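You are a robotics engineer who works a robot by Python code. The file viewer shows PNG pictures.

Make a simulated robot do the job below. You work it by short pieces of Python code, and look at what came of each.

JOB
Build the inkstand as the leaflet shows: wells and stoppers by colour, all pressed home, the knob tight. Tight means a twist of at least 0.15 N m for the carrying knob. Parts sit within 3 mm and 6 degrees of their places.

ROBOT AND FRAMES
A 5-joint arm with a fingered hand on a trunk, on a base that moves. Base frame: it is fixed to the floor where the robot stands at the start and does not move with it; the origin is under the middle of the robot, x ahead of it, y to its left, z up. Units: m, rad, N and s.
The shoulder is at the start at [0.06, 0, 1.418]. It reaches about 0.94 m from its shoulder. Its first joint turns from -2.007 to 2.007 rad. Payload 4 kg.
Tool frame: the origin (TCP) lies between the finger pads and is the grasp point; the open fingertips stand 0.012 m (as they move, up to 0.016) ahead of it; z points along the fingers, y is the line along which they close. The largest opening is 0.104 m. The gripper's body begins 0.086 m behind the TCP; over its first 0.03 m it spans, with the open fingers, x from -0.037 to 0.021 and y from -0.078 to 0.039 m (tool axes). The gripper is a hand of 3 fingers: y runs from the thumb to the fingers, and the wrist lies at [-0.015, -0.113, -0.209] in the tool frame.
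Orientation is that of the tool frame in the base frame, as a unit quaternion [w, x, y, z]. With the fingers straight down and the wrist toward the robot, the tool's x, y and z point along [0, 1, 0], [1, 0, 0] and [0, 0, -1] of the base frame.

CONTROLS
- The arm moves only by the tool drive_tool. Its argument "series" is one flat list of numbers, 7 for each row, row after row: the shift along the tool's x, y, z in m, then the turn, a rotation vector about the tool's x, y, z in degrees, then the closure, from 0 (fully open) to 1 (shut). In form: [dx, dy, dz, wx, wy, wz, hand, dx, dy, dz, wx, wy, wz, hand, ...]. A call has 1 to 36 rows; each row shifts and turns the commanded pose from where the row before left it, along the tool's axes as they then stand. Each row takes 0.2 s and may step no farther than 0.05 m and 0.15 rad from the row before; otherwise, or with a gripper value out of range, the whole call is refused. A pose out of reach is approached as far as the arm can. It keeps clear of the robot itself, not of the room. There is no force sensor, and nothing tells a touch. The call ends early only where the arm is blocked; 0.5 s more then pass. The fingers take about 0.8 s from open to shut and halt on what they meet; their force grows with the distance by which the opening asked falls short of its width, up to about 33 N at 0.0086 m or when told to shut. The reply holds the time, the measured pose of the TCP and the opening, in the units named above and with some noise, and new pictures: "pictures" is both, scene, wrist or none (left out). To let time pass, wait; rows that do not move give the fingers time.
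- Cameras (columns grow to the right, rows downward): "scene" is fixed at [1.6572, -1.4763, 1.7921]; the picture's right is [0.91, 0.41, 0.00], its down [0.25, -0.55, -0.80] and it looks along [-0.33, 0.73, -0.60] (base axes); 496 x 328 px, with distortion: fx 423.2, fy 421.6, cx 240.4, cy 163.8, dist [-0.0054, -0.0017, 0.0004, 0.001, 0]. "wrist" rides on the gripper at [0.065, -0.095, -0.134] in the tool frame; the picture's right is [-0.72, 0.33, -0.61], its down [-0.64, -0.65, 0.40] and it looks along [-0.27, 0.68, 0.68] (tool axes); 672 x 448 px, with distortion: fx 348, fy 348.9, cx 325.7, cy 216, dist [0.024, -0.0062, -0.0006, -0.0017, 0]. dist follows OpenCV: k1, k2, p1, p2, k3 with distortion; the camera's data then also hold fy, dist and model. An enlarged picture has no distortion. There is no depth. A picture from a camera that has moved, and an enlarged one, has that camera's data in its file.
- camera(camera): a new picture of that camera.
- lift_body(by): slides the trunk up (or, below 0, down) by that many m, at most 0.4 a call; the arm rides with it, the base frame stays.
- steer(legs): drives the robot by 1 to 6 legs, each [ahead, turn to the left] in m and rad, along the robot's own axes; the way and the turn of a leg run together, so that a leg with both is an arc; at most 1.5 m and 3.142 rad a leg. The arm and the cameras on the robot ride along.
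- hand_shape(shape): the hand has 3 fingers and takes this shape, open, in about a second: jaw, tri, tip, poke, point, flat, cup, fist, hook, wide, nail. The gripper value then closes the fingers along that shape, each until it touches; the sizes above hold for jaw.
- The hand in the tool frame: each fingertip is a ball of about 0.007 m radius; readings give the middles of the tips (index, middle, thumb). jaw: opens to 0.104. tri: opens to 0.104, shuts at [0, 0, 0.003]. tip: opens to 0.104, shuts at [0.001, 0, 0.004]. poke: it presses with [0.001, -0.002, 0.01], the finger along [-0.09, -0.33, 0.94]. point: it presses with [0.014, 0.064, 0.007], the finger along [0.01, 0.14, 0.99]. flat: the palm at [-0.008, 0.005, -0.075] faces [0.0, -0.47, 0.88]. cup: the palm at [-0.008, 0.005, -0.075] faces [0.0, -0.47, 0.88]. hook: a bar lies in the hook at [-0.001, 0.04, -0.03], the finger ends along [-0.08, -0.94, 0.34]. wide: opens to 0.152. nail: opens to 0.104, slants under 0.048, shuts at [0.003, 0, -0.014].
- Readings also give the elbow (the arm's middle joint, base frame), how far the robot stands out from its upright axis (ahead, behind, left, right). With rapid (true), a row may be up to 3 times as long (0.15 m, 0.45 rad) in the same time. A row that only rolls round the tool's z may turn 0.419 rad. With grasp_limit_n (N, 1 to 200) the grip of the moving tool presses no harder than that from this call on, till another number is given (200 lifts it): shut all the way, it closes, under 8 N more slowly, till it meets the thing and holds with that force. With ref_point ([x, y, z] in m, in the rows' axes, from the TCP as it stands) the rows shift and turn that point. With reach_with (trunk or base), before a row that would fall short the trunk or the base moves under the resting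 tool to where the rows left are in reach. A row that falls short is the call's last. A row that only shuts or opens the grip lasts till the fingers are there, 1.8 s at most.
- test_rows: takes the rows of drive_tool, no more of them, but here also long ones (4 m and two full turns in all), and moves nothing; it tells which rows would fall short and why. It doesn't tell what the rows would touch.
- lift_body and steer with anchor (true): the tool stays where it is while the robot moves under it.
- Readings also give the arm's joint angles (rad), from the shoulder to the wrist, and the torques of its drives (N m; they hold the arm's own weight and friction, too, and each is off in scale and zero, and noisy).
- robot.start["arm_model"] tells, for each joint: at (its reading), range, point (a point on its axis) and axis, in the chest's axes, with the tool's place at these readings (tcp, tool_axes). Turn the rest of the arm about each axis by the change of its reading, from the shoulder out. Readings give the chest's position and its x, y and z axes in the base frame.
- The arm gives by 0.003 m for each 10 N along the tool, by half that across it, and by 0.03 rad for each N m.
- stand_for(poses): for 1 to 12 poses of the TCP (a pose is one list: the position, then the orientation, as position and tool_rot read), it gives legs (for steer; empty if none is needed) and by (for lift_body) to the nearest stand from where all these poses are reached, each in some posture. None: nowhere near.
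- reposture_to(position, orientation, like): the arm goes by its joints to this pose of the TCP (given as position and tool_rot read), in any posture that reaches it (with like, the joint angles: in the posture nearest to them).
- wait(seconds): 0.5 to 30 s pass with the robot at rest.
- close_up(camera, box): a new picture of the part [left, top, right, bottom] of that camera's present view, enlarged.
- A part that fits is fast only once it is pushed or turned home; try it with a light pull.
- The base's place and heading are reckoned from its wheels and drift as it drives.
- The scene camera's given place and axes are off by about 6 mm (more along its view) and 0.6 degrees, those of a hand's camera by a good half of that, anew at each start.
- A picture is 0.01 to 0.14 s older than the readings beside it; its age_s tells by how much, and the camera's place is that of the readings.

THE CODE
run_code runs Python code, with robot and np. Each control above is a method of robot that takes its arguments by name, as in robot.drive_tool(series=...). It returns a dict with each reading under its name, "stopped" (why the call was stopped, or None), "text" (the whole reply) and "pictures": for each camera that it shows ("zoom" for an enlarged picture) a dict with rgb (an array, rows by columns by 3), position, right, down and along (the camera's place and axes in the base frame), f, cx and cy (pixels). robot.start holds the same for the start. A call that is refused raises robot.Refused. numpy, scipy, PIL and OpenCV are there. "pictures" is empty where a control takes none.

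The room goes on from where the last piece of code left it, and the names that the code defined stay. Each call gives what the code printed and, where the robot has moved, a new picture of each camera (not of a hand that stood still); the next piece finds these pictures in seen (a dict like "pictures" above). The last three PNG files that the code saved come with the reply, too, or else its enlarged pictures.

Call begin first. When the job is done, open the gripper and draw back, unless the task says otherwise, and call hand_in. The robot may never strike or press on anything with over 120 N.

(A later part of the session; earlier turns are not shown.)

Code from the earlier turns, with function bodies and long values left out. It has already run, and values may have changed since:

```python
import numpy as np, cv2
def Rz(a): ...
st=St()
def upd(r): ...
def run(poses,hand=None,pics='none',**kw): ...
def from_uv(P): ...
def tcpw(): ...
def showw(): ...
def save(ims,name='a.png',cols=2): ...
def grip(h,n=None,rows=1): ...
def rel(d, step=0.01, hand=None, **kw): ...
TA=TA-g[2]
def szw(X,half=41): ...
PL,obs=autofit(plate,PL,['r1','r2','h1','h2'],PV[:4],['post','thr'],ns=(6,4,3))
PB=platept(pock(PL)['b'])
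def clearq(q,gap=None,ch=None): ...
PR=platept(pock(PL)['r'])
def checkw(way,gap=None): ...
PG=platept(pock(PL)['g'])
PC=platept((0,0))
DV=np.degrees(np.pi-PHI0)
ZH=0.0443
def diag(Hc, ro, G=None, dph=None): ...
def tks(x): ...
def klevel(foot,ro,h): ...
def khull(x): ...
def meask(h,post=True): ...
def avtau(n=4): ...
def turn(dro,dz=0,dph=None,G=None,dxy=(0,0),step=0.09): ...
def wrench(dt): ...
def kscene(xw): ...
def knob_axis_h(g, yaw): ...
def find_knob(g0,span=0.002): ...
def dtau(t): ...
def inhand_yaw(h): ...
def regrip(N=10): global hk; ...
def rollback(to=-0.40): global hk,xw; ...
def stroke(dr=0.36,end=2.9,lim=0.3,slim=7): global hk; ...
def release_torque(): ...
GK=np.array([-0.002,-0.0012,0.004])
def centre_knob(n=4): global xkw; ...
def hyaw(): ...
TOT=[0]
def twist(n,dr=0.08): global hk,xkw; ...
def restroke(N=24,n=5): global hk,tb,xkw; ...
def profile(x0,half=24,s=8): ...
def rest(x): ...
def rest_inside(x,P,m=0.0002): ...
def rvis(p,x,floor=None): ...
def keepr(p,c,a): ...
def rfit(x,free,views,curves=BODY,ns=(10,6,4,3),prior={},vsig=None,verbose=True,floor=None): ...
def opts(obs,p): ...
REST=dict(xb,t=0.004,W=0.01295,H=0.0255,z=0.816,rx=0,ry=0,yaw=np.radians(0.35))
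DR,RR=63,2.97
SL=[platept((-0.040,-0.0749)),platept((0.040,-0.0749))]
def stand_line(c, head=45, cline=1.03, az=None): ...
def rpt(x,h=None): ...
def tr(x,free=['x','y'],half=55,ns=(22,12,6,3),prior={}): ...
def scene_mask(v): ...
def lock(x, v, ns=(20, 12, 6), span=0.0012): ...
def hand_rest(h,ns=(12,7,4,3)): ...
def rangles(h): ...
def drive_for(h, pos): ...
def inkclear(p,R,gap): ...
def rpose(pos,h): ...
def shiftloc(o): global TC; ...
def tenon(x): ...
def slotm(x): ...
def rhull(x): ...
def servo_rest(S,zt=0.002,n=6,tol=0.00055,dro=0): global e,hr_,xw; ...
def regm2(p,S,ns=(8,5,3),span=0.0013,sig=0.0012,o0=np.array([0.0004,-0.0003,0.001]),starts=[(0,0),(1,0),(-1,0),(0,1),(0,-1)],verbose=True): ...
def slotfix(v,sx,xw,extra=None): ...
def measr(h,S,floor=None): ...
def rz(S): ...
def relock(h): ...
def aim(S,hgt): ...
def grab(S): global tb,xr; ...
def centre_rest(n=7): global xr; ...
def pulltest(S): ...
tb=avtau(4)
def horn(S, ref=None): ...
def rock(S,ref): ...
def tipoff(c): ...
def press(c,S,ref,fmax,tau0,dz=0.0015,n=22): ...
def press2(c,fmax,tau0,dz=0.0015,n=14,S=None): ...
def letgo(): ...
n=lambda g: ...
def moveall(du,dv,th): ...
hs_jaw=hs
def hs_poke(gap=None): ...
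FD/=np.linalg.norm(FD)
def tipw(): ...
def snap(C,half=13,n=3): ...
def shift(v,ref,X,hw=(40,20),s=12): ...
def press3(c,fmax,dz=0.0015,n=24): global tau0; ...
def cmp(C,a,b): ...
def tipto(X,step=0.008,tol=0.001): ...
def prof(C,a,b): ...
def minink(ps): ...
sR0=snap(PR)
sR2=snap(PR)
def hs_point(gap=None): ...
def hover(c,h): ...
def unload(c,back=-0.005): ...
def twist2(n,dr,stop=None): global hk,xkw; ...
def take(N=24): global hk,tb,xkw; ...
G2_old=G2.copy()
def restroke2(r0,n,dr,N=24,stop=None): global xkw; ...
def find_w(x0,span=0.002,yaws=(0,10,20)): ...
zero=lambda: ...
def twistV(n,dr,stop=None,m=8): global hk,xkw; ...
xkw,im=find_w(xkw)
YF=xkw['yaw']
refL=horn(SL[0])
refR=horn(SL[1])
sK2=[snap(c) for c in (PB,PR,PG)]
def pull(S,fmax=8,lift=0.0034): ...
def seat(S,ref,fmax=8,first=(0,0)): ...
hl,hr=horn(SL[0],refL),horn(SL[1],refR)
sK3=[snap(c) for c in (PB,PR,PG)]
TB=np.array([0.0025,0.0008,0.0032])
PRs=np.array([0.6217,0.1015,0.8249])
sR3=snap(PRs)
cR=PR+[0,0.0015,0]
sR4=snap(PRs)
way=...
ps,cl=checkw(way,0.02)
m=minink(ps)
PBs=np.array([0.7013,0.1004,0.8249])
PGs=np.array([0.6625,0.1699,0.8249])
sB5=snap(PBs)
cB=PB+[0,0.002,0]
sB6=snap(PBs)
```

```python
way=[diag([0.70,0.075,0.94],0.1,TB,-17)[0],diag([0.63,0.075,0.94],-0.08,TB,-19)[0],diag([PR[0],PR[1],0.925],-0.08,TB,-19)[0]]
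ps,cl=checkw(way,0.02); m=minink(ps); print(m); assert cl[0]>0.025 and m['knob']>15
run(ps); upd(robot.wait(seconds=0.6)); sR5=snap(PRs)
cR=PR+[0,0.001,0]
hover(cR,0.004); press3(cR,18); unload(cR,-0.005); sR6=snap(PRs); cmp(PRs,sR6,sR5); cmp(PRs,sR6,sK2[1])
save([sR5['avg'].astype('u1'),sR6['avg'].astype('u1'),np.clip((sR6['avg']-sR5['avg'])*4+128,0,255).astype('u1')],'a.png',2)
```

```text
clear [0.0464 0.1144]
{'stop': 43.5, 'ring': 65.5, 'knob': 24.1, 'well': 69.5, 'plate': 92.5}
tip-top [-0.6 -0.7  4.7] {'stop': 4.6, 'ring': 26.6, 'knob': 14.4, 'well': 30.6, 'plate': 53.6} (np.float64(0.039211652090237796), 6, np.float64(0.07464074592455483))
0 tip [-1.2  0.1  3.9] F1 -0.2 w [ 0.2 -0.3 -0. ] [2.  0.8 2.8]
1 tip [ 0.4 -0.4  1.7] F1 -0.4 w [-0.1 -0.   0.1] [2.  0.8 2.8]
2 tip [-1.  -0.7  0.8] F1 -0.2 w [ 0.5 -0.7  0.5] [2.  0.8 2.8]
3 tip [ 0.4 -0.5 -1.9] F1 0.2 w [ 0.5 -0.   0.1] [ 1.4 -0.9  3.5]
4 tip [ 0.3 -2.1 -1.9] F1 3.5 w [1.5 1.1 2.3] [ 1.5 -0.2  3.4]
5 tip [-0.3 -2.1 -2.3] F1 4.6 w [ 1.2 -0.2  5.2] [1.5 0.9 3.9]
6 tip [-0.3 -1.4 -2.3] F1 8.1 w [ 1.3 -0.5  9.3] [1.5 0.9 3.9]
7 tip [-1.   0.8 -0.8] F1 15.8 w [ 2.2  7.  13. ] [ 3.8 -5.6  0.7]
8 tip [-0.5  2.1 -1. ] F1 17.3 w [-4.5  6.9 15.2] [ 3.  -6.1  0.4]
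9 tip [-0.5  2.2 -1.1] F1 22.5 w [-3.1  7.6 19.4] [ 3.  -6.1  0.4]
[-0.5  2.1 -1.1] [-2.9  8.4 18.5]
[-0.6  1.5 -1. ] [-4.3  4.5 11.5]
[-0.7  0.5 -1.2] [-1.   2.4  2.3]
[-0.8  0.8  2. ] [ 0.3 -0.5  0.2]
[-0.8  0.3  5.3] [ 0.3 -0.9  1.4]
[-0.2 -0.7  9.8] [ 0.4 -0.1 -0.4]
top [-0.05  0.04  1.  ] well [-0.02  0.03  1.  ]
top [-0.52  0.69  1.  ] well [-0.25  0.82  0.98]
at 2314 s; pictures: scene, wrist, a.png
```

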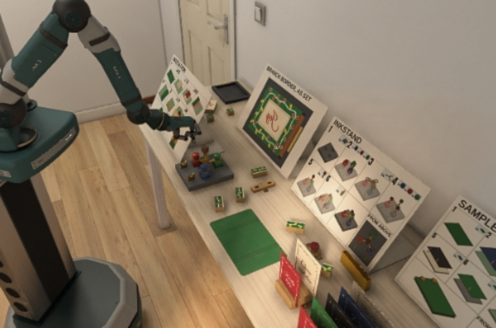

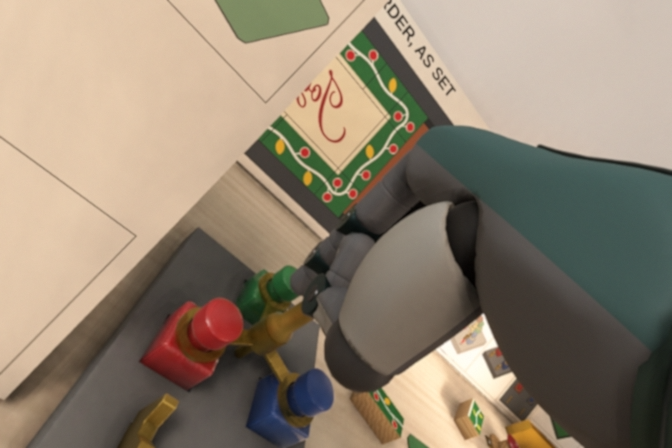

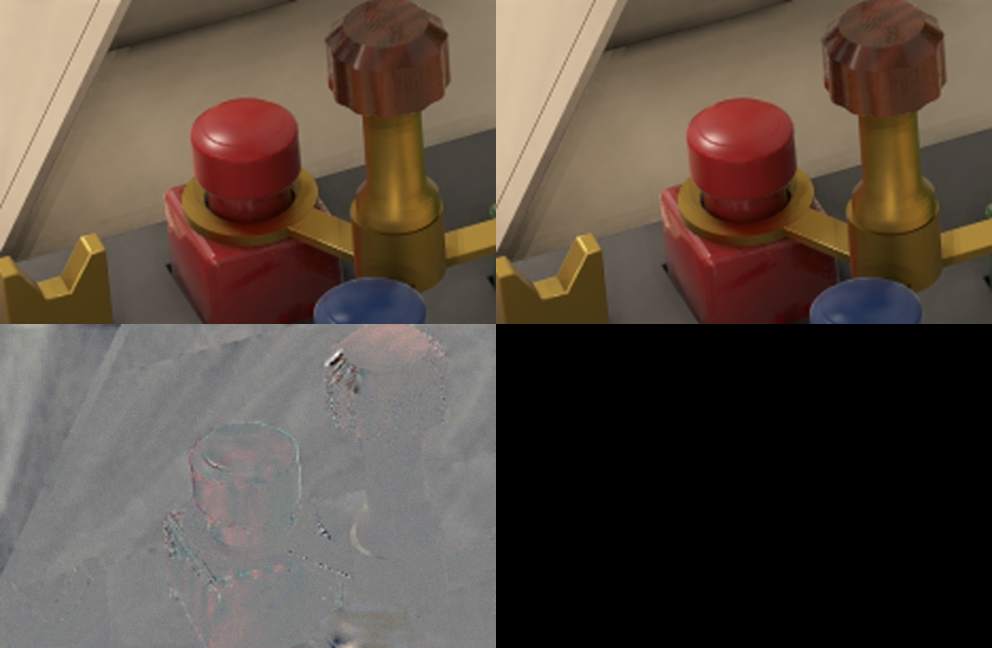

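```python
def rsh(a,b,box,s=8):
    g=lambda v:cv2.GaussianBlur(v['avg'],(0,0),1); l,t,r,bt=box
    m=cv2.matchTemplate(g(a)[t-s:bt+s,l-s:r+s],g(b)[t:bt,l:r],cv2.TM_CCOEFF_NORMED); j,i=np.unravel_index(m.argmax(),m.shape)
    sp=lambda a,b,c:0.5*(a-c)/(a-2*b+c); j=int(np.clip(j,1,2*s-1)); i=int(np.clip(i,1,2*s-1)); return np.round([(i-s+sp(*m[j,i-1:i+2]))/4.3,(j-s+sp(*m[j-1:j+2,i]))/4.3,m.max()],2)
BX=dict(head=(184,90,310,160),wl=(160,186,180,225),wl2=(168,235,196,290),wr=(322,262,345,284),front=(200,250,232,300),hub=(345,190,450,270))
for nm,v in (('sR0',sR0),('sR2',sR2),('sR3 before',sR3),('sR4',sR4),('sR6 now',sR6)):
    print(nm,{k:tuple(rsh(v,sK2[1],b).tolist()) for k,b in BX.items()})
crop=lambda v,d=(0,0):cv2.warpAffine(v['avg'],np.array([[4,0,-4*(170+d[0]*4.3)],[0,4,-4*(130+d[1]*4.3)]],float),(660,520),flags=cv2.INTER_CUBIC)
A=crop(sK2[1]); out=[]
for v in (sR3,sR6):
    B=crop(v,rsh(v,sK2[1],BX['head'])); out+=[np.clip(B*2,0,255).astype('u1'),np.clip((B-A)*5+128,0,255).astype('u1')]
save(out,'a.png',2)
```

```text
sR0 {'head': (-0.009999999776482582, -0.029999999329447746, 1.0), 'wl': (0.019999999552965164, -0.03999999910593033, 1.0), 'wl2': (0.009999999776482582, -0.009999999776482582, 1.0), 'wr': (-0.019999999552965164, 0.009999999776482582, 0.9900000095367432), 'front': (-0.019999999552965164, 0.0, 1.0), 'hub': (-0.029999999329447746, -0.019999999552965164, 0.9900000095367432)}
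sR2 {'head': (-0.07000000029802322, 0.009999999776482582, 1.0), 'wl': (-0.09000000357627869, 0.09000000357627869, 0.9900000095367432), 'wl2': (-0.05999999865889549, 0.05000000074505806, 1.0), 'wr': (-0.05000000074505806, 0.019999999552965164, 0.9900000095367432), 'front': (-0.09000000357627869, 0.07000000029802322, 0.9900000095367432), 'hub': (-0.029999999329447746, -0.009999999776482582, 0.9900000095367432)}
sR3 before {'head': (-0.10999999940395355, 0.4300000071525574, 1.0), 'wl': (-0.5600000023841858, 0.8100000023841858, 0.9800000190734863), 'wl2': (-0.5099999904632568, 0.7400000095367432, 0.9900000095367432), 'wr': (-0.20000000298023224, 0.7099999785423279, 0.9800000190734863), 'front': (-0.23999999463558197, 0.6600000262260437, 0.9900000095367432), 'hub': (-0.14000000059604645, 0.4699999988079071, 0.9900000095367432)}
sR4 {'head': (-0.44999998807907104, 0.6299999952316284, 1.0), 'wl': (-0.5299999713897705, 0.8899999856948853, 0.9800000190734863), 'wl2': (-0.5299999713897705, 0.7599999904632568, 0.9900000095367432), 'wr': (-0.2199999988079071, 0.7099999785423279, 0.9800000190734863), 'front': (-0.30000001192092896, 0.6899999976158142, 0.9900000095367432), 'hub': (-0.15000000596046448, 0.4699999988079071, 0.9900000095367432)}
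sR6 now {'head': (-0.5, 0.6600000262260437, 1.0), 'wl': (-0.6700000166893005, 0.7400000095367432, 0.9800000190734863), 'wl2': (-0.5600000023841858, 0.7900000214576721, 0.9900000095367432), 'wr': (-0.23999999463558197, 0.7400000095367432, 0.9800000190734863), 'front': (-0.3199999928474426, 0.7400000095367432, 0.9900000095367432), 'hub': (-0.15000000596046448, 0.4699999988079071, 0.9900000095367432)}
at 2314 s; pictures: a.png
```

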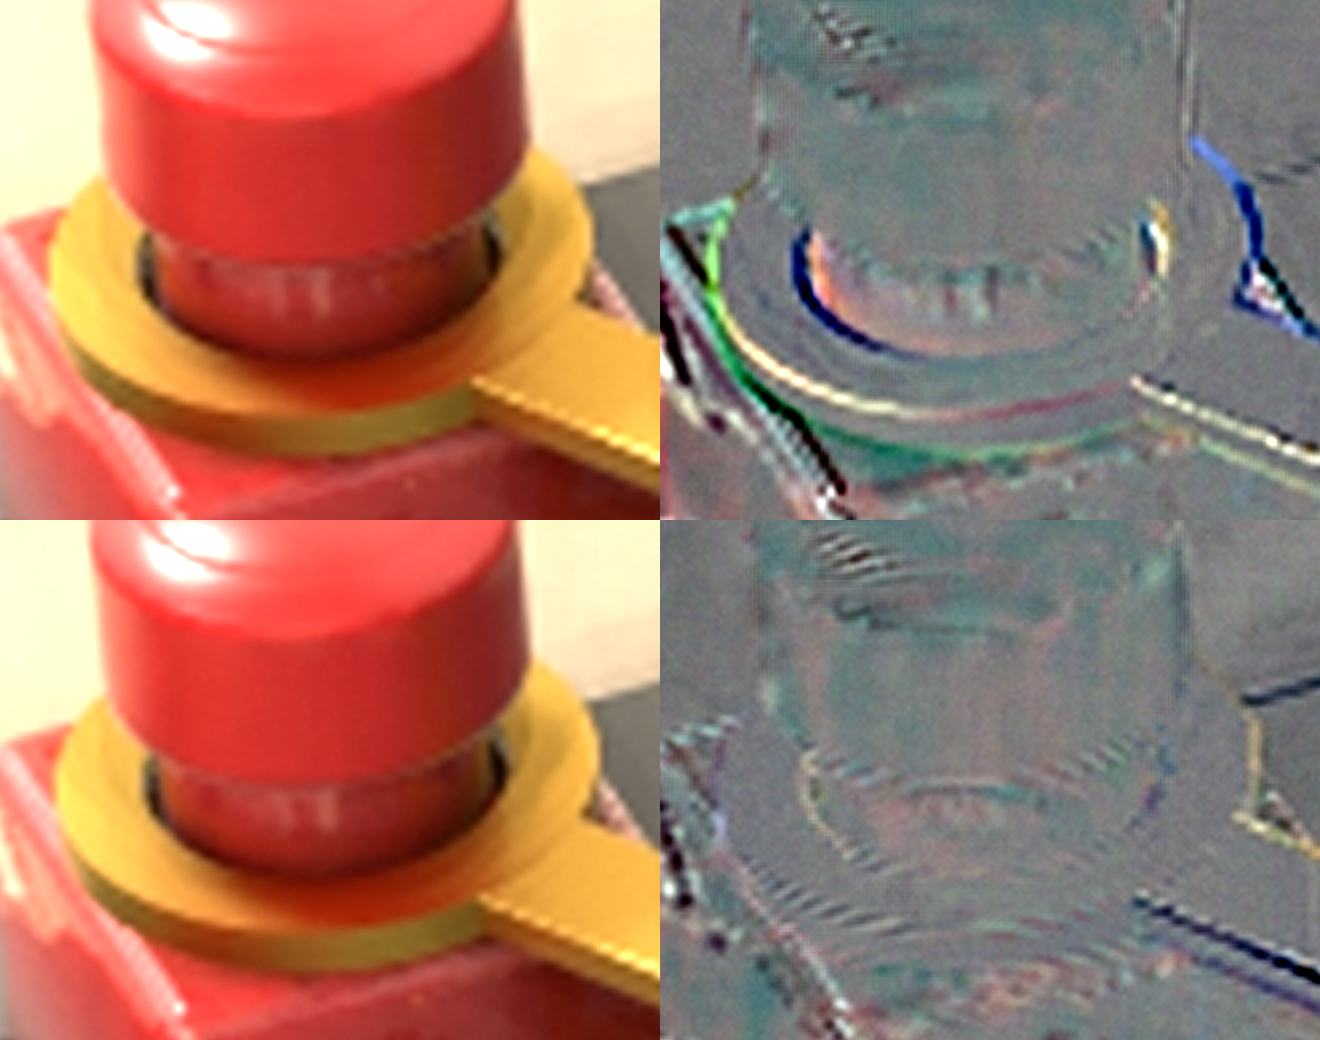

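```python
way=[diag([0.63,0.06,0.96],-0.08,TB,-19)[0],diag([0.72,0.02,1.0],0.0,TB,10)[0]]
ps,cl=checkw(way,0.02); m=minink(ps); print(m); assert cl[0]>0.025 and m['knob']>15
run(ps); upd(robot.hand_shape(shape='jaw')); st.hand=0.0; hs=hs_jaw; grip(0.6,200); upd(robot.wait(seconds=0.5)); print(st.gap)
sK4=[snap(c) for c in (PBs,PRs,PGs)]
HK0=np.array([PC[0]-0.0007,PC[1]+0.001,0.8672+ZH]); G2=G2_old.copy()
way=[diag(HK0+[0,0,0.055],0.25,G2,12)[0],diag(HK0+[0,0,0.028],0.25,G2,12)[0]]
ps,cl=checkw(way); o=from_uv([0,0,0])[0]; m=min(inkclear(Rz(-TA)@(p-o),Rz(-TA)@R,st.gap)['knob'] for p,R in ps); print(m); assert cl[0]>0.03 and m>7
run(ps); upd(robot.wait(seconds=0.6))
rel(diag(HK0+[0,0,0.013],0.25,G2,12)[0][0]-tcpw()[0],0.005); upd(robot.wait(seconds=0.5)); rel(diag(HK0+[0,0,0.003],0.25,G2,12)[0][0]-tcpw()[0],0.004); upd(robot.wait(seconds=0.5))
xkw,im=find_w(dict(xkw,x=HK0[0],y=HK0[1],yaw=YF+0.01)); assert find_w.cost<0.1
centre_knob(4); G=find_w.g.copy()
for d in (20,28,DV):
    turn(0.12,0,d,G); upd(robot.wait(seconds=0.5))
xkw,im=find_w(xkw); G2=GK.copy(); centre_knob(3); G=find_w.g.copy(); turn(1.0-st.q[4],0,DV,G); upd(robot.wait(seconds=0.5)); xkw,im=find_w(xkw); centre_knob(4); xkw,im=find_w(xkw); Y1=xkw['yaw']; TOT[0]=0.0; showw()
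save([im,szw(HK0+[0,0,0.0],20)['rgb']],'a.png',1)
```

```text
clear [0.0669 0.1347]
{'stop': 64.4, 'ring': 85.9, 'knob': 40.6, 'well': 89.8, 'plate': 112.7}
0.0403
clear [0.0786 0.1192]
9.0
   knob [662.2 123.5 867.3] world yaw 7.2 head in tool [-2.4 -0.4  6.1] cost 0.04 n 282
   knob [662.1 124.5 868.2] world yaw 7.3 head in tool [ 0.6 -0.7 -0.4] cost 0.04 n 315
   knob [660.9 124.2 868.3] world yaw 7.1 head in tool [ 0.8 -0.5  2.3] cost 0.04 n 317
   knob [660.9 124.2 868.2] world yaw 7.2 head in tool [ 0.5 -0.7  2.1] cost 0.04 n 313
   knob [661.9 125.8 867.7] world yaw 7.3 head in tool [0.5 0.6 2.6] cost 0.04 n 315
   knob [662.5 124.6 867.6] world yaw 7.1 head in tool [-3.  -1.9  3. ] cost 0.04 n 225
   knob [661.9 126.  867.2] world yaw 7.1 head in tool [-0.6 -2.   3.6] cost 0.04 n 273
   knob [662.1 125.5 867.6] world yaw 7.2 head in tool [-3.  -2.9  2.2] cost 0.05 n 212
   knob [662.3 125.3 867.6] world yaw 7.2 head in tool [-3.7 -0.1  3.8] cost 0.04 n 235
   knob [662.3 125.  867.2] world yaw 7.3 head in tool [-2.9 -0.8  4.8] cost 0.05 n 237
   knob [662.3 125.  867.1] world yaw 7.3 head in tool [-2.9 -0.8  4.8] cost 0.04 n 234
tcp [0.6645 0.129  0.9148] yaw_y 20.95 z [-0.5628 -0.2226 -0.796 ] q [-0.569  0.939  1.353  0.855  1.005] gap 0.0421 tau [ -0.41 -21.66  -8.45  -0.14  -0.04] chest z 1.1865
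at 2337 s; pictures: scene, wrist, a.png
```

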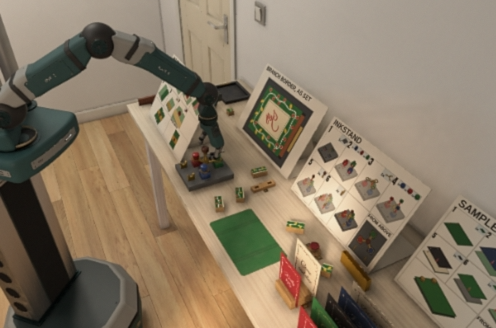

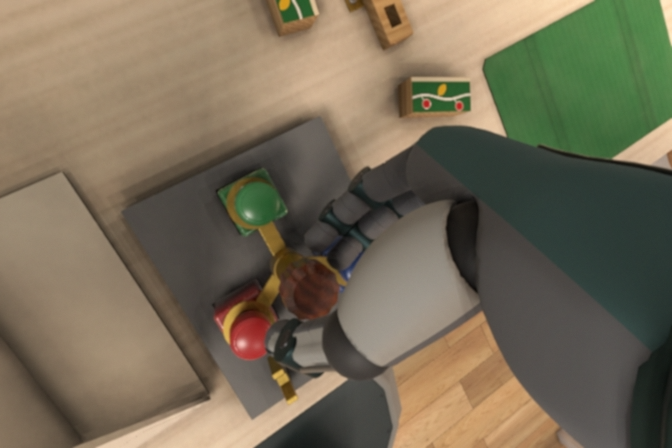

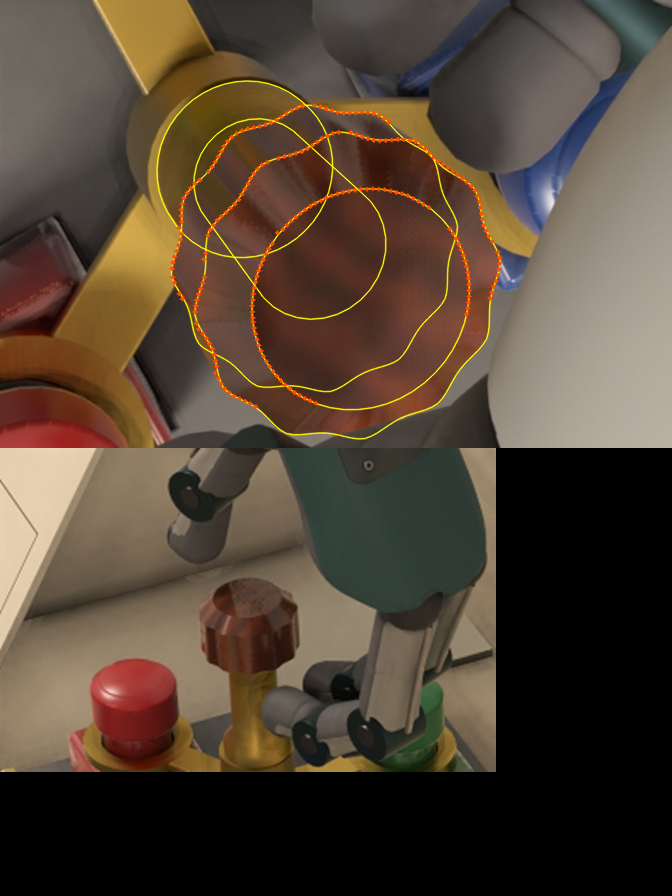

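```python
take(20); im=twistV(13,-0.1,lambda t,w:t>57,m=5)
save([im,szw(HK0+[0,0,0.0],20)['rgb']],'a.png',1)
```

```text
knob [662.2 125.1 867.4] world yaw 7.2 head in tool [-3.  -1.3  4.6] cost 0.05 n 138
0.0199 [ 0.88  2.02 -0.88 -0.    0.    0.01]
   knob [662.3 124.8 868.3] world yaw 7.5 head in tool [-2.6 -1.6  3.5] cost 0.05 n 161
roll 0.91 hand 5.6 knob 0.2 (sum 0.2) tau5 -0.05 F [-0.2 -1.6  0.3] Mz -0.12 0.0193
   knob [660.6 125.1 867.9] world yaw 7.6 head in tool [-1.4 -3.9 10.3] cost 0.06 n 172
roll 0.80 hand 6.5 knob 0.1 (sum 0.3) tau5 -0.17 F [5.1 5.8 6. ] Mz 0.03 0.0192
   knob [661.7 125.4 866.9] world yaw 7.6 head in tool [-1.1 -2.3 10.3] cost 0.05 n 178
roll 0.70 hand 5.3 knob 0.1 (sum 0.4) tau5 -0.14 F [7.  5.4 4. ] Mz -0.02 0.0207
   knob [662.3 124.8 867.8] world yaw 7.7 head in tool [-3.2 -1.4  9.5] cost 0.05 n 148
roll 0.60 hand 6.3 knob 0.0 (sum 0.4) tau5 -0.10 F [1.7 4.2 4.1] Mz 0.02 0.0207
   knob [661.6 124.6 867.8] world yaw 7.7 head in tool [-2.5 -3.9 10.6] cost 0.05 n 153
roll 0.50 hand 5.5 knob 0.0 (sum 0.4) tau5 -0.15 F [1.3 4.7 3.9] Mz -0.00 0.0187
   knob [661.8 125.3 868.2] world yaw 7.5 head in tool [-2.3 -3.  10.3] cost 0.05 n 136
roll 0.40 hand 6.3 knob -0.2 (sum 0.3) tau5 -0.16 F [0.2 5.1 4.7] Mz 0.01 0.0179
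   knob [662.2 125.6 867.6] world yaw 7.6 head in tool [-0.4 -3.2 12. ] cost 0.05 n 175
roll 0.30 hand 6.0 knob 0.1 (sum 0.4) tau5 -0.12 F [0.  4.3 3. ] Mz 0.03 0.0142
   knob [662.  126.2 867.7] world yaw 7.6 head in tool [-1.2 -2.7  9.2] cost 0.05 n 168
roll 0.20 hand 6.2 knob -0.0 (sum 0.3) tau5 -0.04 F [2.2 4.4 2.9] Mz 0.01 0.0156
   knob [661.4 125.2 867.3] world yaw 7.5 head in tool [-1.5 -3.9 12.6] cost 0.04 n 164
roll 0.10 hand 6.0 knob -0.1 (sum 0.3) tau5 -0.05 F [1.3 4.9 3.6] Mz 0.02 0.0129
   knob [661.7 125.4 867.3] world yaw 7.6 head in tool [-0.  -3.4 13.2] cost 0.04 n 177
roll 0.00 hand 6.1 knob 0.1 (sum 0.3) tau5 -0.07 F [0.5 4.3 4.5] Mz 0.00 0.0116
   knob [662.1 125.7 867.5] world yaw 7.6 head in tool [ 0.2 -4.6 12. ] cost 0.05 n 185
roll -0.10 hand 5.8 knob 0.1 (sum 0.4) tau5 -0.05 F [-0.7  3.5  4.2] Mz 0.04 0.0115
   knob [661.8 126.  867.8] world yaw 7.5 head in tool [ 1.6 -4.1 12. ] cost 0.04 n 188
roll -0.20 hand 6.4 knob -0.1 (sum 0.3) tau5 -0.13 F [-2.4  3.9  1.9] Mz 0.03 0.0113
   knob [661.4 125.3 867.3] world yaw 7.5 head in tool [ 0.8 -4.8 13.1] cost 0.04 n 200
roll -0.29 hand 6.0 knob -0.1 (sum 0.2) tau5 -0.08 F [-0.8  2.8  2.6] Mz -0.01 0.0113
at 2377 s; pictures: scene, wrist, a.png
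```

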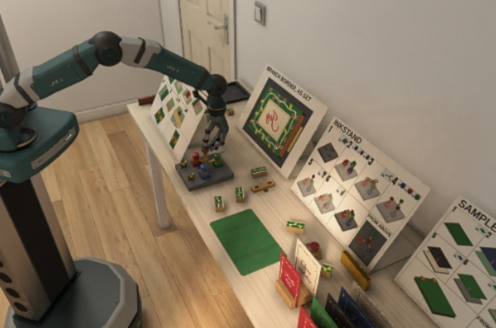

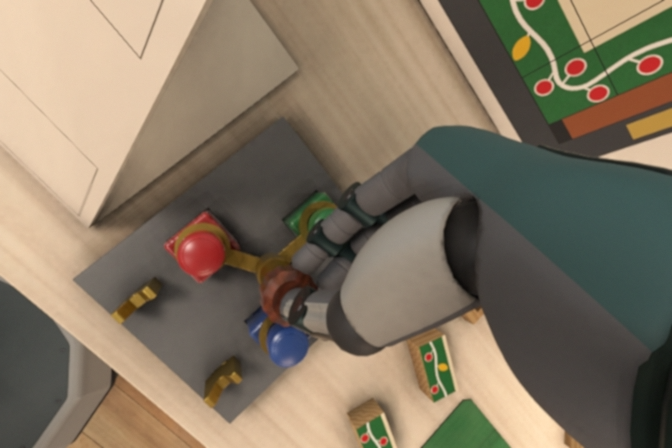

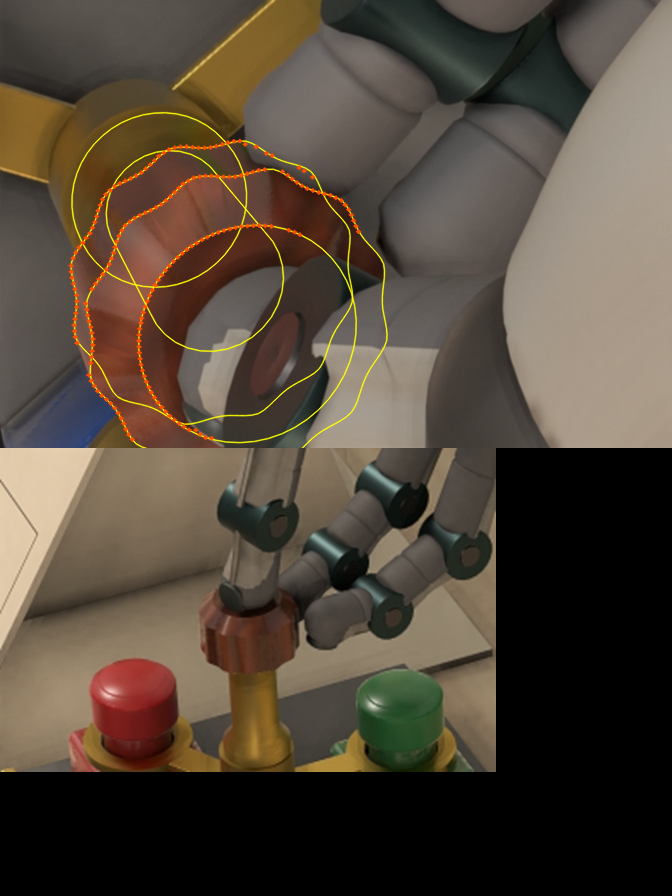

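```python
rel([0,0,0.002]); grip(0.6); upd(robot.wait(seconds=0.5)); xkw,im=find_w(xkw); G=find_w.g.copy()
turn(0.95-st.q[4],0,DV,G); upd(robot.wait(seconds=0.5)); xkw,im=find_w(xkw)
G2=np.array([-0.001,-0.0003,0.0008]); centre_knob(6); print(inkclear(*tcpw(),st.gap)); take(20)
assert find_w.g[2]<0.0028
im=twistV(13,-0.1,lambda t,w:t>57 or find_w.g[2]>0.0055,m=5)
save([im,szw(HK0+[0,0,0.0],20)['rgb']],'a.png',1)
```

```text
knob [661.  124.3 867.2] world yaw 7.4 head in tool [ 1.4 -3.2 14.1] cost 0.04 n 268
   knob [661.  124.8 867.2] world yaw 7.4 head in tool [ 2.5 -3.7 14.1] cost 0.04 n 255
   knob [661.5 126.1 867.2] world yaw 7.5 head in tool [-0.4  0.1  1.3] cost 0.05 n 303
{'stop': 17.0, 'ring': 34.8, 'knob': -0.5, 'well': 37.2, 'plate': 59.3}
   knob [661.4 126.2 867.3] world yaw 7.5 head in tool [-0.5  0.2  1.6] cost 0.04 n 135
0.0237 [-0.77  1.4   1.25  0.   -0.    0.04]
   knob [661.8 125.  868.1] world yaw 8.0 head in tool [-0.3  0.8  2.4] cost 0.05 n 135
roll 0.84 hand 6.0 knob 0.5 (sum 0.7) tau5 -0.06 F [ 0.5 -0.5  0.5] Mz -0.08 0.0226
   knob [663.2 125.5 866.5] world yaw 8.4 head in tool [-1.   3.2  2.6] cost 0.04 n 133
roll 0.75 hand 5.5 knob 0.4 (sum 1.1) tau5 -0.17 F [ 0.1 -0.9  1.3] Mz -0.20 0.0226
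   knob [661.5 124.3 867.4] world yaw 8.6 head in tool [-3.6  1.   2.5] cost 0.03 n 106
roll 0.65 hand 5.9 knob 0.2 (sum 1.3) tau5 -0.32 F [-5.3  2.7  1.5] Mz -0.15 0.0239
   knob [661.6 125.2 868. ] world yaw 8.5 head in tool [-4.3  0.2 -0.1] cost 0.04 n 100
roll 0.55 hand 6.3 knob -0.1 (sum 1.2) tau5 -0.47 F [-6.9  5.1  1.5] Mz -0.18 0.0242
   knob [661.8 124.2 867.8] world yaw 10.7 head in tool [-4.4  0.3  1.9] cost 0.03 n 107
roll 0.45 hand 5.9 knob 2.2 (sum 3.4) tau5 -0.40 F [-7.9  2.9  0.5] Mz -0.13 0.0242
   knob [662.3 124.8 867.2] world yaw 16.4 head in tool [-6.1 -0.   1.1] cost 0.04 n 115
roll 0.35 hand 6.1 knob 5.7 (sum 9.1) tau5 -0.37 F [-6.5  2.   1.4] Mz -0.14 0.0238
at 2406 s; pictures: scene, wrist, a.png
```

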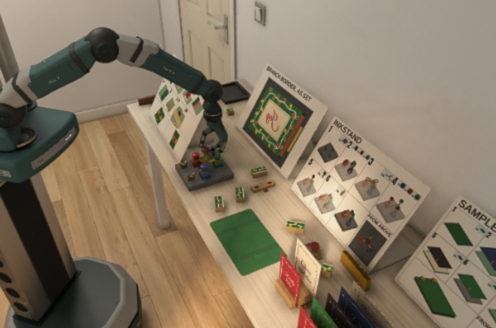

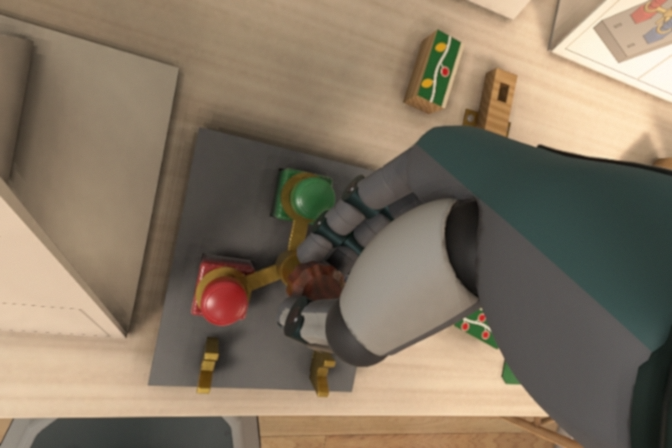

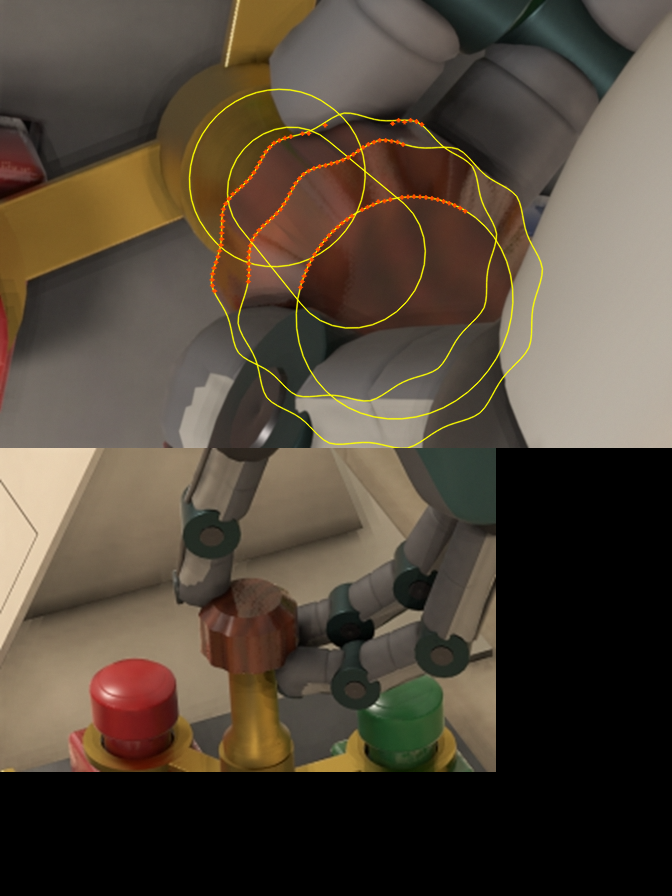

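```python
def regripV(r0,N,g=(0.0,-0.0003,0.0012)):
    global xkw,G2
    grip(0.6); upd(robot.wait(seconds=0.5)); y0=xkw['yaw']; xkw,im=find_w(xkw); G2=np.array(g); centre_knob(2); G=find_w.g.copy()
    turn(r0-st.q[4],0,DV,G); upd(robot.wait(seconds=0.5)); xkw,im=find_w(xkw); centre_knob(6); assert np.linalg.norm(find_w.g-G2)<0.003; take(N)
    TOT[0]+=(np.degrees(xkw['yaw']-y0)+15)%30-15; print('TOT',TOT)
regripV(0.8,20)
im=twistV(11,-0.1,lambda t,w:t>55 or find_w.g[2]>0.0055,m=5)
save([im,szw(HK0+[0,0,0.0],20)['rgb']],'a.png',1)
```

```text
knob [660.2 125.4 867. ] world yaw 15.9 head in tool [-1.7 -0.3  2.2] cost 0.04 n 271
   knob [661.8 124.5 866.6] world yaw 15.9 head in tool [-2.6  0.4  1.7] cost 0.04 n 262
   knob [663.  125.1 866.7] world yaw 15.9 head in tool [-1.7  0.8  1.8] cost 0.04 n 276
   knob [661.8 125.4 866.2] world yaw 15.9 head in tool [0.3 1.8 2.7] cost 0.04 n 328
   knob [662.5 125.4 868.7] world yaw 15.9 head in tool [-1.1 -1.8 -2. ] cost 0.04 n 263
   knob [662.3 125.2 867.3] world yaw 16.2 head in tool [-0.5 -0.6  2.2] cost 0.04 n 292
   knob [662.4 125.2 867.4] world yaw 16.2 head in tool [-0.7 -0.2  1.8] cost 0.03 n 153
0.0211 [-2.38 -0.94  0.38 -0.01  0.    0.01]
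TOT [np.float64(8.912490599236047)]
   knob [661.5 123.6 867.3] world yaw 16.4 head in tool [-1.3 -0.4  1.6] cost 0.03 n 138
roll 0.70 hand 5.2 knob 0.2 (sum 9.1) tau5 -0.08 F [ 0.2 -0.2  0.9] Mz -0.10 0.021
   knob [662.4 125.1 867. ] world yaw 18.5 head in tool [-0.9  0.5  2.4] cost 0.03 n 131
roll 0.60 hand 6.0 knob 2.1 (sum 11.2) tau5 -0.20 F [-2.7 -1.  -1.2] Mz -0.20 0.0217
   knob [662.4 124.9 866.8] world yaw 27.3 head in tool [-1.9  1.1  0.8] cost 0.03 n 134
roll 0.51 hand 5.7 knob 8.8 (sum 20.1) tau5 -0.27 F [-3.9  2.1 -2.1] Mz -0.13 0.0222
   knob [661.3 125.  867.2] world yaw 5.0 head in tool [-1.4 -0.1  0.8] cost 0.04 n 133
roll 0.40 hand 6.3 knob 7.7 (sum 27.7) tau5 -0.21 F [-3.   0.1  0.4] Mz -0.14 0.0222
   knob [662.6 125.6 867.5] world yaw 12.3 head in tool [-1.4  0.2  0.7] cost 0.03 n 147
roll 0.30 hand 6.0 knob 7.3 (sum 35.0) tau5 -0.13 F [-0.2 -1.4  1.3] Mz -0.16 0.0214
   knob [661.9 124.1 867.7] world yaw 17.8 head in tool [-1.2 -1.4  1.7] cost 0.03 n 144
roll 0.20 hand 6.2 knob 5.5 (sum 40.5) tau5 -0.06 F [ 0.6 -1.7  1.2] Mz -0.12 0.0214
   knob [662.  126.2 866.8] world yaw 22.6 head in tool [-0.7  0.2  0.1] cost 0.03 n 142
roll 0.10 hand 6.2 knob 4.8 (sum 45.3) tau5 -0.08 F [ 1.3 -0.3  0.5] Mz -0.13 0.0214
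   knob [662.6 123.5 867.2] world yaw 27.2 head in tool [-1.6 -2.2  1.3] cost 0.03 n 126
roll 0.00 hand 5.9 knob 4.7 (sum 50.0) tau5 -0.08 F [ 0.2 -0.9  0.6] Mz -0.10 0.0214
   knob [661.8 124.1 867.6] world yaw 5.6 head in tool [-0.9 -2.1  0.5] cost 0.02 n 131
roll -0.10 hand 5.9 knob 8.4 (sum 58.4) tau5 -0.00 F [3.4 0.4 1. ] Mz -0.12 0.0222
at 2442 s; pictures: scene, wrist, a.png
```

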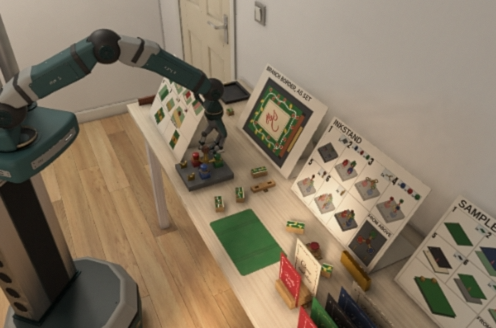

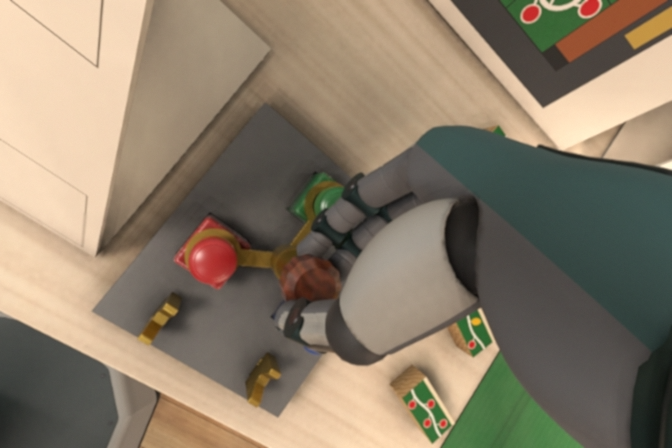

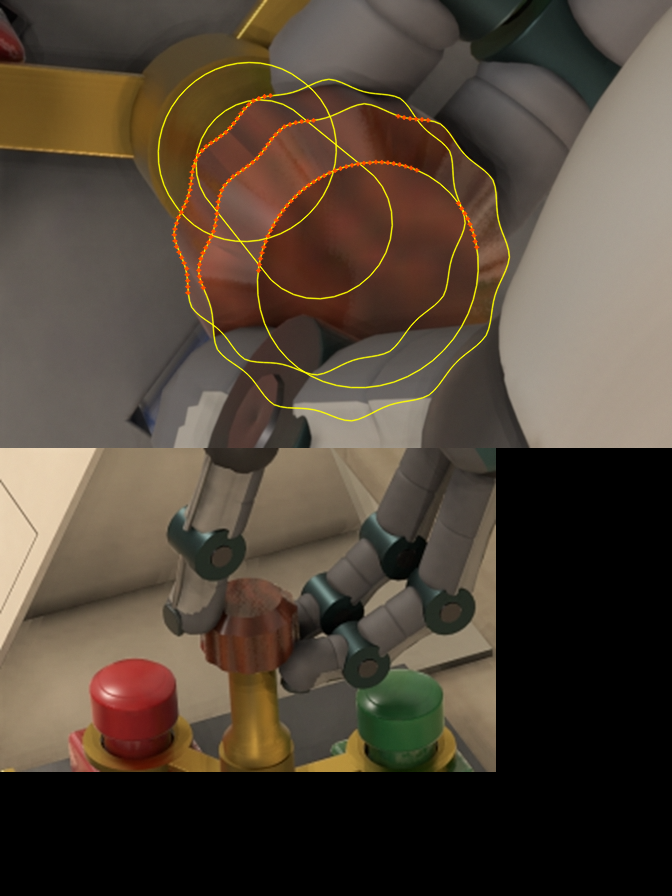

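```python
im=twistV(2,-0.1,None,m=5)
im=twistV(13,0.1,lambda t,w:t<0 or find_w.g[2]>0.0055 or find_w.g[0]<-0.004,m=6)
save([im,szw(HK0+[0,0,0.0],20)['rgb']],'a.png',1)
```

```text
knob [662.2 126.1 869.1] world yaw 11.3 head in tool [-0.9 -1.4 -1.7] cost 0.04 n 130
roll -0.20 hand 6.4 knob 5.7 (sum 64.1) tau5 -0.04 F [ 0.3 -0.8  0.6] Mz -0.06 0.0217
   knob [662.8 124.6 867.2] world yaw 16.4 head in tool [-1.5 -1.3  0.8] cost 0.02 n 119
roll -0.30 hand 6.4 knob 5.0 (sum 69.1) tau5 0.07 F [ 4.1  1.  -2.5] Mz -0.08 0.0223
   knob [662.  125.2 867.7] world yaw 14.9 head in tool [-1.6 -0.7  0.4] cost 0.03 n 126
roll -0.20 hand -6.1 knob -1.5 (sum 67.6) tau5 -0.09 F [-4.9  1.  -2.2] Mz 0.11 0.022
   knob [661.5 124.1 868. ] world yaw 8.4 head in tool [-1.  -2.2  0.9] cost 0.03 n 136
roll -0.10 hand -6.0 knob -6.5 (sum 61.1) tau5 0.04 F [-2.4 -1.4  0.3] Mz 0.11 0.0221
   knob [661.8 125.9 867. ] world yaw 3.0 head in tool [-0.4  0.9  1.3] cost 0.03 n 153
roll -0.01 hand -5.9 knob -5.3 (sum 55.8) tau5 0.07 F [-2.2 -2.4 -1.9] Mz 0.10 0.0221
   knob [662.9 125.1 867.8] world yaw 27.6 head in tool [-1.6  0.   0.7] cost 0.03 n 136
roll 0.09 hand -6.2 knob -5.5 (sum 50.3) tau5 0.11 F [-0.2  0.5  0.7] Mz 0.13 0.0221
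   knob [661.3 125.3 867. ] world yaw 20.7 head in tool [0.4 0.2 1.6] cost 0.03 n 150
roll 0.20 hand -6.2 knob -6.9 (sum 43.4) tau5 0.07 F [-1.2  0.8  0.6] Mz 0.13 0.022
   knob [662.5 126.2 867.2] world yaw 15.2 head in tool [-0.5  1.   0.6] cost 0.03 n 141
roll 0.29 hand -5.9 knob -5.5 (sum 37.9) tau5 0.11 F [-0.8 -0.3  1.3] Mz 0.12 0.0217
   knob [659.9 125.1 866.7] world yaw 11.4 head in tool [ 0.8 -0.4  2.6] cost 0.03 n 143
roll 0.40 hand -6.3 knob -3.7 (sum 34.2) tau5 0.15 F [ 0.  -0.6 -3.1] Mz 0.13 0.0216
   knob [662.6 123.7 867.5] world yaw 3.3 head in tool [-2.9 -1.7  1. ] cost 0.03 n 120
roll 0.50 hand -5.7 knob -8.1 (sum 26.1) tau5 0.14 F [-1.6  0.2  0.7] Mz 0.18 0.0217
   knob [661.9 125.2 868.3] world yaw 29.5 head in tool [-1.7 -1.7 -0.1] cost 0.03 n 128
roll 0.59 hand -6.1 knob -3.8 (sum 22.2) tau5 0.11 F [-3.9  1.2  0.3] Mz 0.21 0.0214
   knob [660.8 125.3 867.6] world yaw 24.5 head in tool [-1.1 -1.8  1.1] cost 0.03 n 131
roll 0.69 hand -5.6 knob -5.0 (sum 17.3) tau5 0.15 F [-2.6  1.7 -2.5] Mz 0.24 0.0213
   knob [662.  125.6 868.1] world yaw 20.2 head in tool [-0.8 -0.5 -0.9] cost 0.04 n 136
roll 0.79 hand -6.0 knob -4.3 (sum 12.9) tau5 0.15 F [-2.5  1.6  0.5] Mz 0.23 0.0212
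   knob [662.1 125.1 867. ] world yaw 15.8 head in tool [-1.1  0.1  0.2] cost 0.04 n 130
roll 0.89 hand -5.9 knob -4.4 (sum 8.5) tau5 0.24 F [-1.5 -0.8 -2.9] Mz 0.22 0.0212
   knob [661.4 125.1 866.4] world yaw 11.4 head in tool [-0.8 -0.   0.8] cost 0.04 n 133
roll 0.99 hand -5.3 knob -4.4 (sum 4.2) tau5 0.30 F [-1.3 -2.   0.5] Mz 0.22 0.0213
at 2484 s; pictures: scene, wrist, a.png
```

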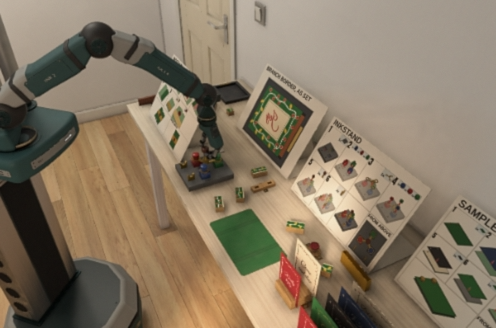

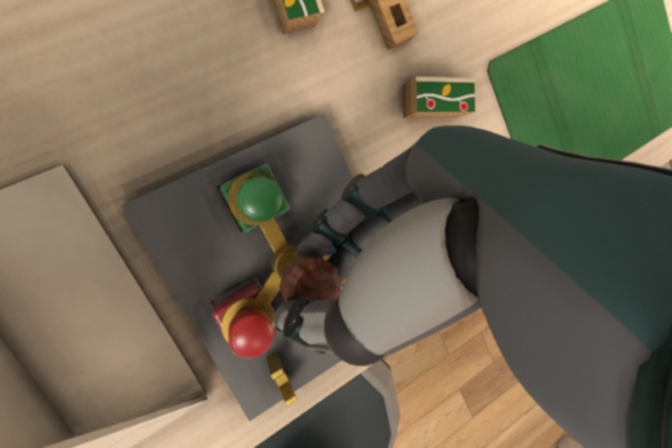

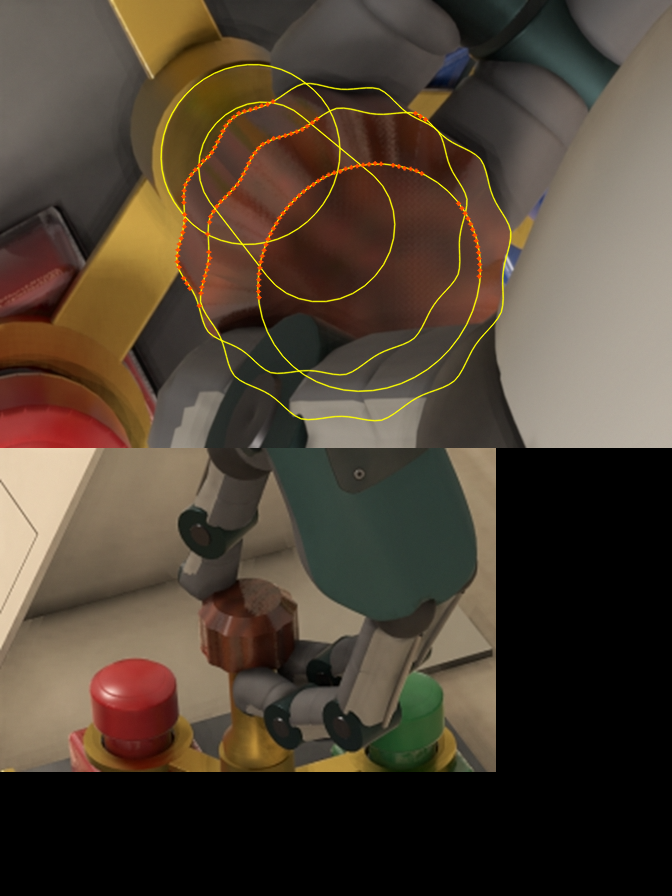

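```python
regripV(0.1,23,(0.0003,-0.0005,0.0012))
im=twistV(6,0.08,lambda t,w:t<-3 or find_w.g[2]>0.0055 or find_w.g[0]<-0.0038)
save([im,szw(HK0+[0,0,0.0],20)['rgb']],'a.png',1)
```

```text
knob [662.  124.4 867.9] world yaw 12.0 head in tool [-2.  -1.1 -0.5] cost 0.05 n 249
   knob [661.1 125.2 866.7] world yaw 12.1 head in tool [1.4 0.7 3.2] cost 0.04 n 314
   knob [662.3 123.2 868.5] world yaw 12.1 head in tool [-2.6  0.1  1. ] cost 0.04 n 239
   knob [662.7 125.1 867.3] world yaw 11.9 head in tool [-0.1  2.1  0.2] cost 0.04 n 310
   knob [661.7 124.9 868.1] world yaw 12.0 head in tool [ 0.8 -1.5 -1.2] cost 0.04 n 284
   knob [661.7 123.8 868.6] world yaw 12.1 head in tool [-0.4 -1.8  1.5] cost 0.03 n 261
   knob [661.8 125.4 866.3] world yaw 12.1 head in tool [0.3 1.9 2.5] cost 0.04 n 324
   knob [662.3 124.8 866.4] world yaw 12.0 head in tool [-0.4 -1.7  1.1] cost 0.03 n 273
   knob [662.8 124.2 868.6] world yaw 12.0 head in tool [-1.8 -2.7 -0.2] cost 0.04 n 116
0.0191 [-1.41 -3.64  0.3  -0.01  0.   -0.04]
TOT [np.float64(4.740289438053384)]
   knob [662.3 124.  867.9] world yaw 11.7 head in tool [ 0.  -2.2 -0.4] cost 0.03 n 124
roll 0.17 hand -4.7 knob -0.3 (sum 4.4) tau5 0.08 F [-1.9 -0.9  0.2] Mz 0.11 0.0189
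   knob [661.6 126.3 867.6] world yaw 11.3 head in tool [ 0.9 -0.7 -0.8] cost 0.03 n 138
roll 0.24 hand -4.3 knob -0.3 (sum 4.1) tau5 0.14 F [-3.  -0.1 -1.9] Mz 0.22 0.019
   knob [660.6 125.3 867.7] world yaw 10.9 head in tool [ 1.2 -2.2 -0.1] cost 0.04 n 139
roll 0.33 hand -5.0 knob -0.4 (sum 3.7) tau5 0.21 F [-4.9 -2.3 -2. ] Mz 0.26 0.0185
   knob [663.  124.5 867.3] world yaw 7.4 head in tool [-1.5 -1.5 -0.4] cost 0.03 n 117
roll 0.41 hand -5.0 knob -3.6 (sum 0.1) tau5 0.22 F [-2.2  0.2 -0.3] Mz 0.28 0.0188
   knob [661.4 124.1 866.6] world yaw 5.1 head in tool [-0.5 -2.   0.8] cost 0.04 n 120
roll 0.49 hand -4.7 knob -2.2 (sum -2.1) tau5 0.20 F [-2.8  0.8  0.8] Mz 0.28 0.0191
   knob [661.5 124.1 867.9] world yaw 3.3 head in tool [ 0.1 -1.5 -1.5] cost 0.03 n 112
roll 0.56 hand -4.6 knob -1.9 (sum -4.0) tau5 0.21 F [-3.5  0.2  0.4] Mz 0.28 0.0191
at 2522 s; pictures: scene, wrist, a.png
```

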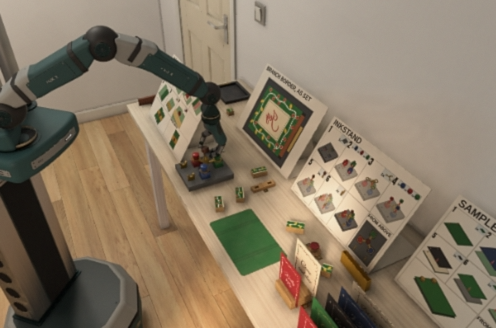

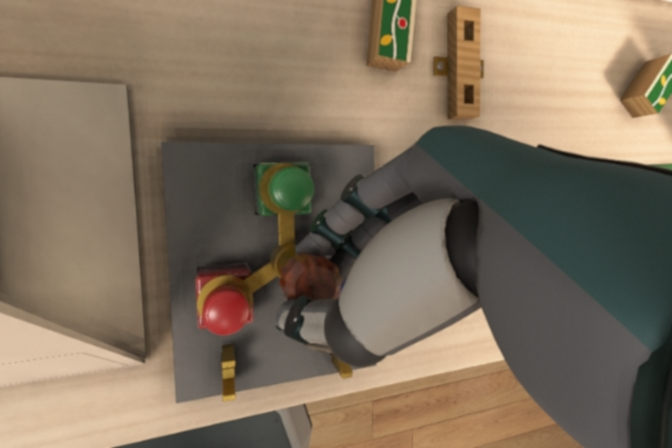

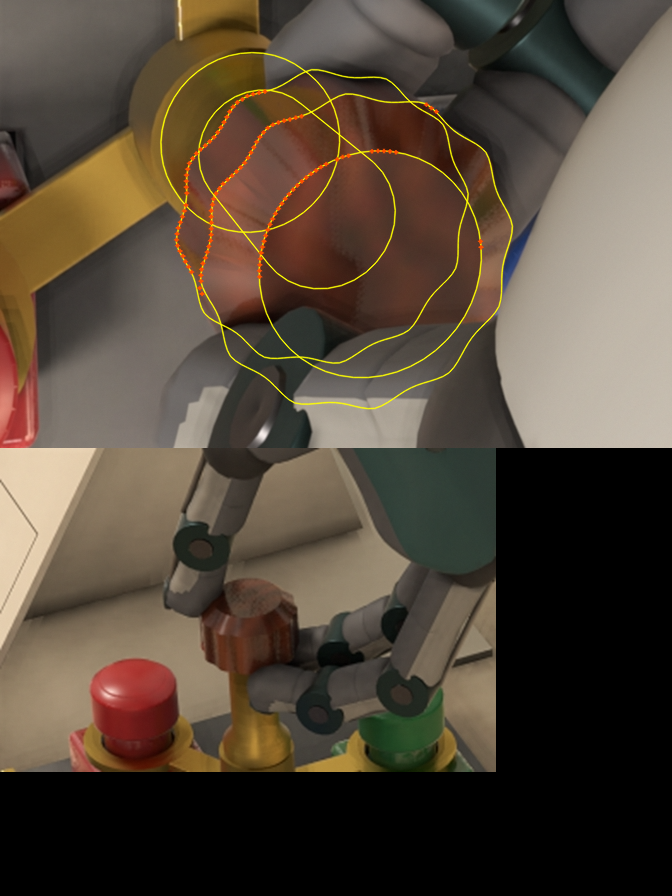

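```python
grip(0.6); upd(robot.wait(seconds=0.5)); xkw,im=find_w(xkw); G2=np.array([-0.0005,-0.001,0.002]); centre_knob(2); G=find_w.g.copy()
turn(-0.25,0.001,24,G); turn(-0.15,0.001,12,G); upd(robot.wait(seconds=0.5)); xkw,im=find_w(xkw); YF=xkw['yaw']; print(inkclear(*tcpw(),st.gap))
rel([0,0,0.05],0.006)
ps,cl=checkw([([0.72,0.02,1.0],12,0.15)]); run(ps); upd(robot.wait(seconds=0.5))
sK5=[snap(c) for c in (PBs,PRs,PGs)]
for c,a,b in zip((PBs,PRs,PGs),sK5,sK4): cmp(c,a,b)
upd(robot.hand_shape(shape='poke')); st.hand=0.0; grip(0.0,200); hs=hs_poke; TB=np.array([0.0025,0.0008,0.0032])
way=[([0.72,0.02,0.98],0,0.1),diag(SL[1]+[0,0,0.055],0.06,TB,-17)[0]]
ps,cl=checkw(way,0.02); m=minink(ps); print(m); assert cl[0]>0.03 and min(m.values())>20
run(ps); upd(robot.wait(seconds=0.6))
x=dict(REST,x=SL[1][0],y=SL[1][1],z=SL[1][2]+0.0004,yaw=PL['yaw'],rx=0,ry=0); x,im=tr(x,ns=(25,12,6)); print(tr.sc)
save([im],'b.png',1)
save([x_ for a,b in zip(sK5,sK4) for x_ in (a['avg'].astype('u1'),np.clip((a['avg']-b['avg'])*3+128,0,255).astype('u1'))],'a.png',2)
```

```text
knob [661.5 124.1 868.2] world yaw 3.9 head in tool [-0.1 -2.9 -0.7] cost 0.04 n 263
   knob [662.1 124.8 868.1] world yaw 3.8 head in tool [0.3 0.3 2.2] cost 0.04 n 314
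   knob [662.8 124.6 867.8] world yaw 3.8 head in tool [-1.6  1.9  4.8] cost 0.04 n 299
{'stop': 26.0, 'ring': 47.7, 'knob': 5.6, 'well': 50.6, 'plate': 73.4}
clear [0.0979 0.1518]
top [-0.06  0.05  1.  ] well [-0.05  0.05  1.  ]
top [-0.01  0.03  1.  ] well [-0.01  0.02  1.  ]
top [-0.01  0.06  1.  ] well [-0.03  0.07  1.  ]
clear [0.1307 0.0695]
{'stop': 31.6, 'ring': 37.6, 'knob': 56.9, 'well': 39.1, 'plate': 47.5}
   rest [700.6  47.5 825.3] [-0.2  0.   0. ] grip point in tool [  2.2 -13.4  40.5] cost 0.11 n 239
92.30988696313055
at 2535 s; pictures: scene, wrist, b.png, a.png
```

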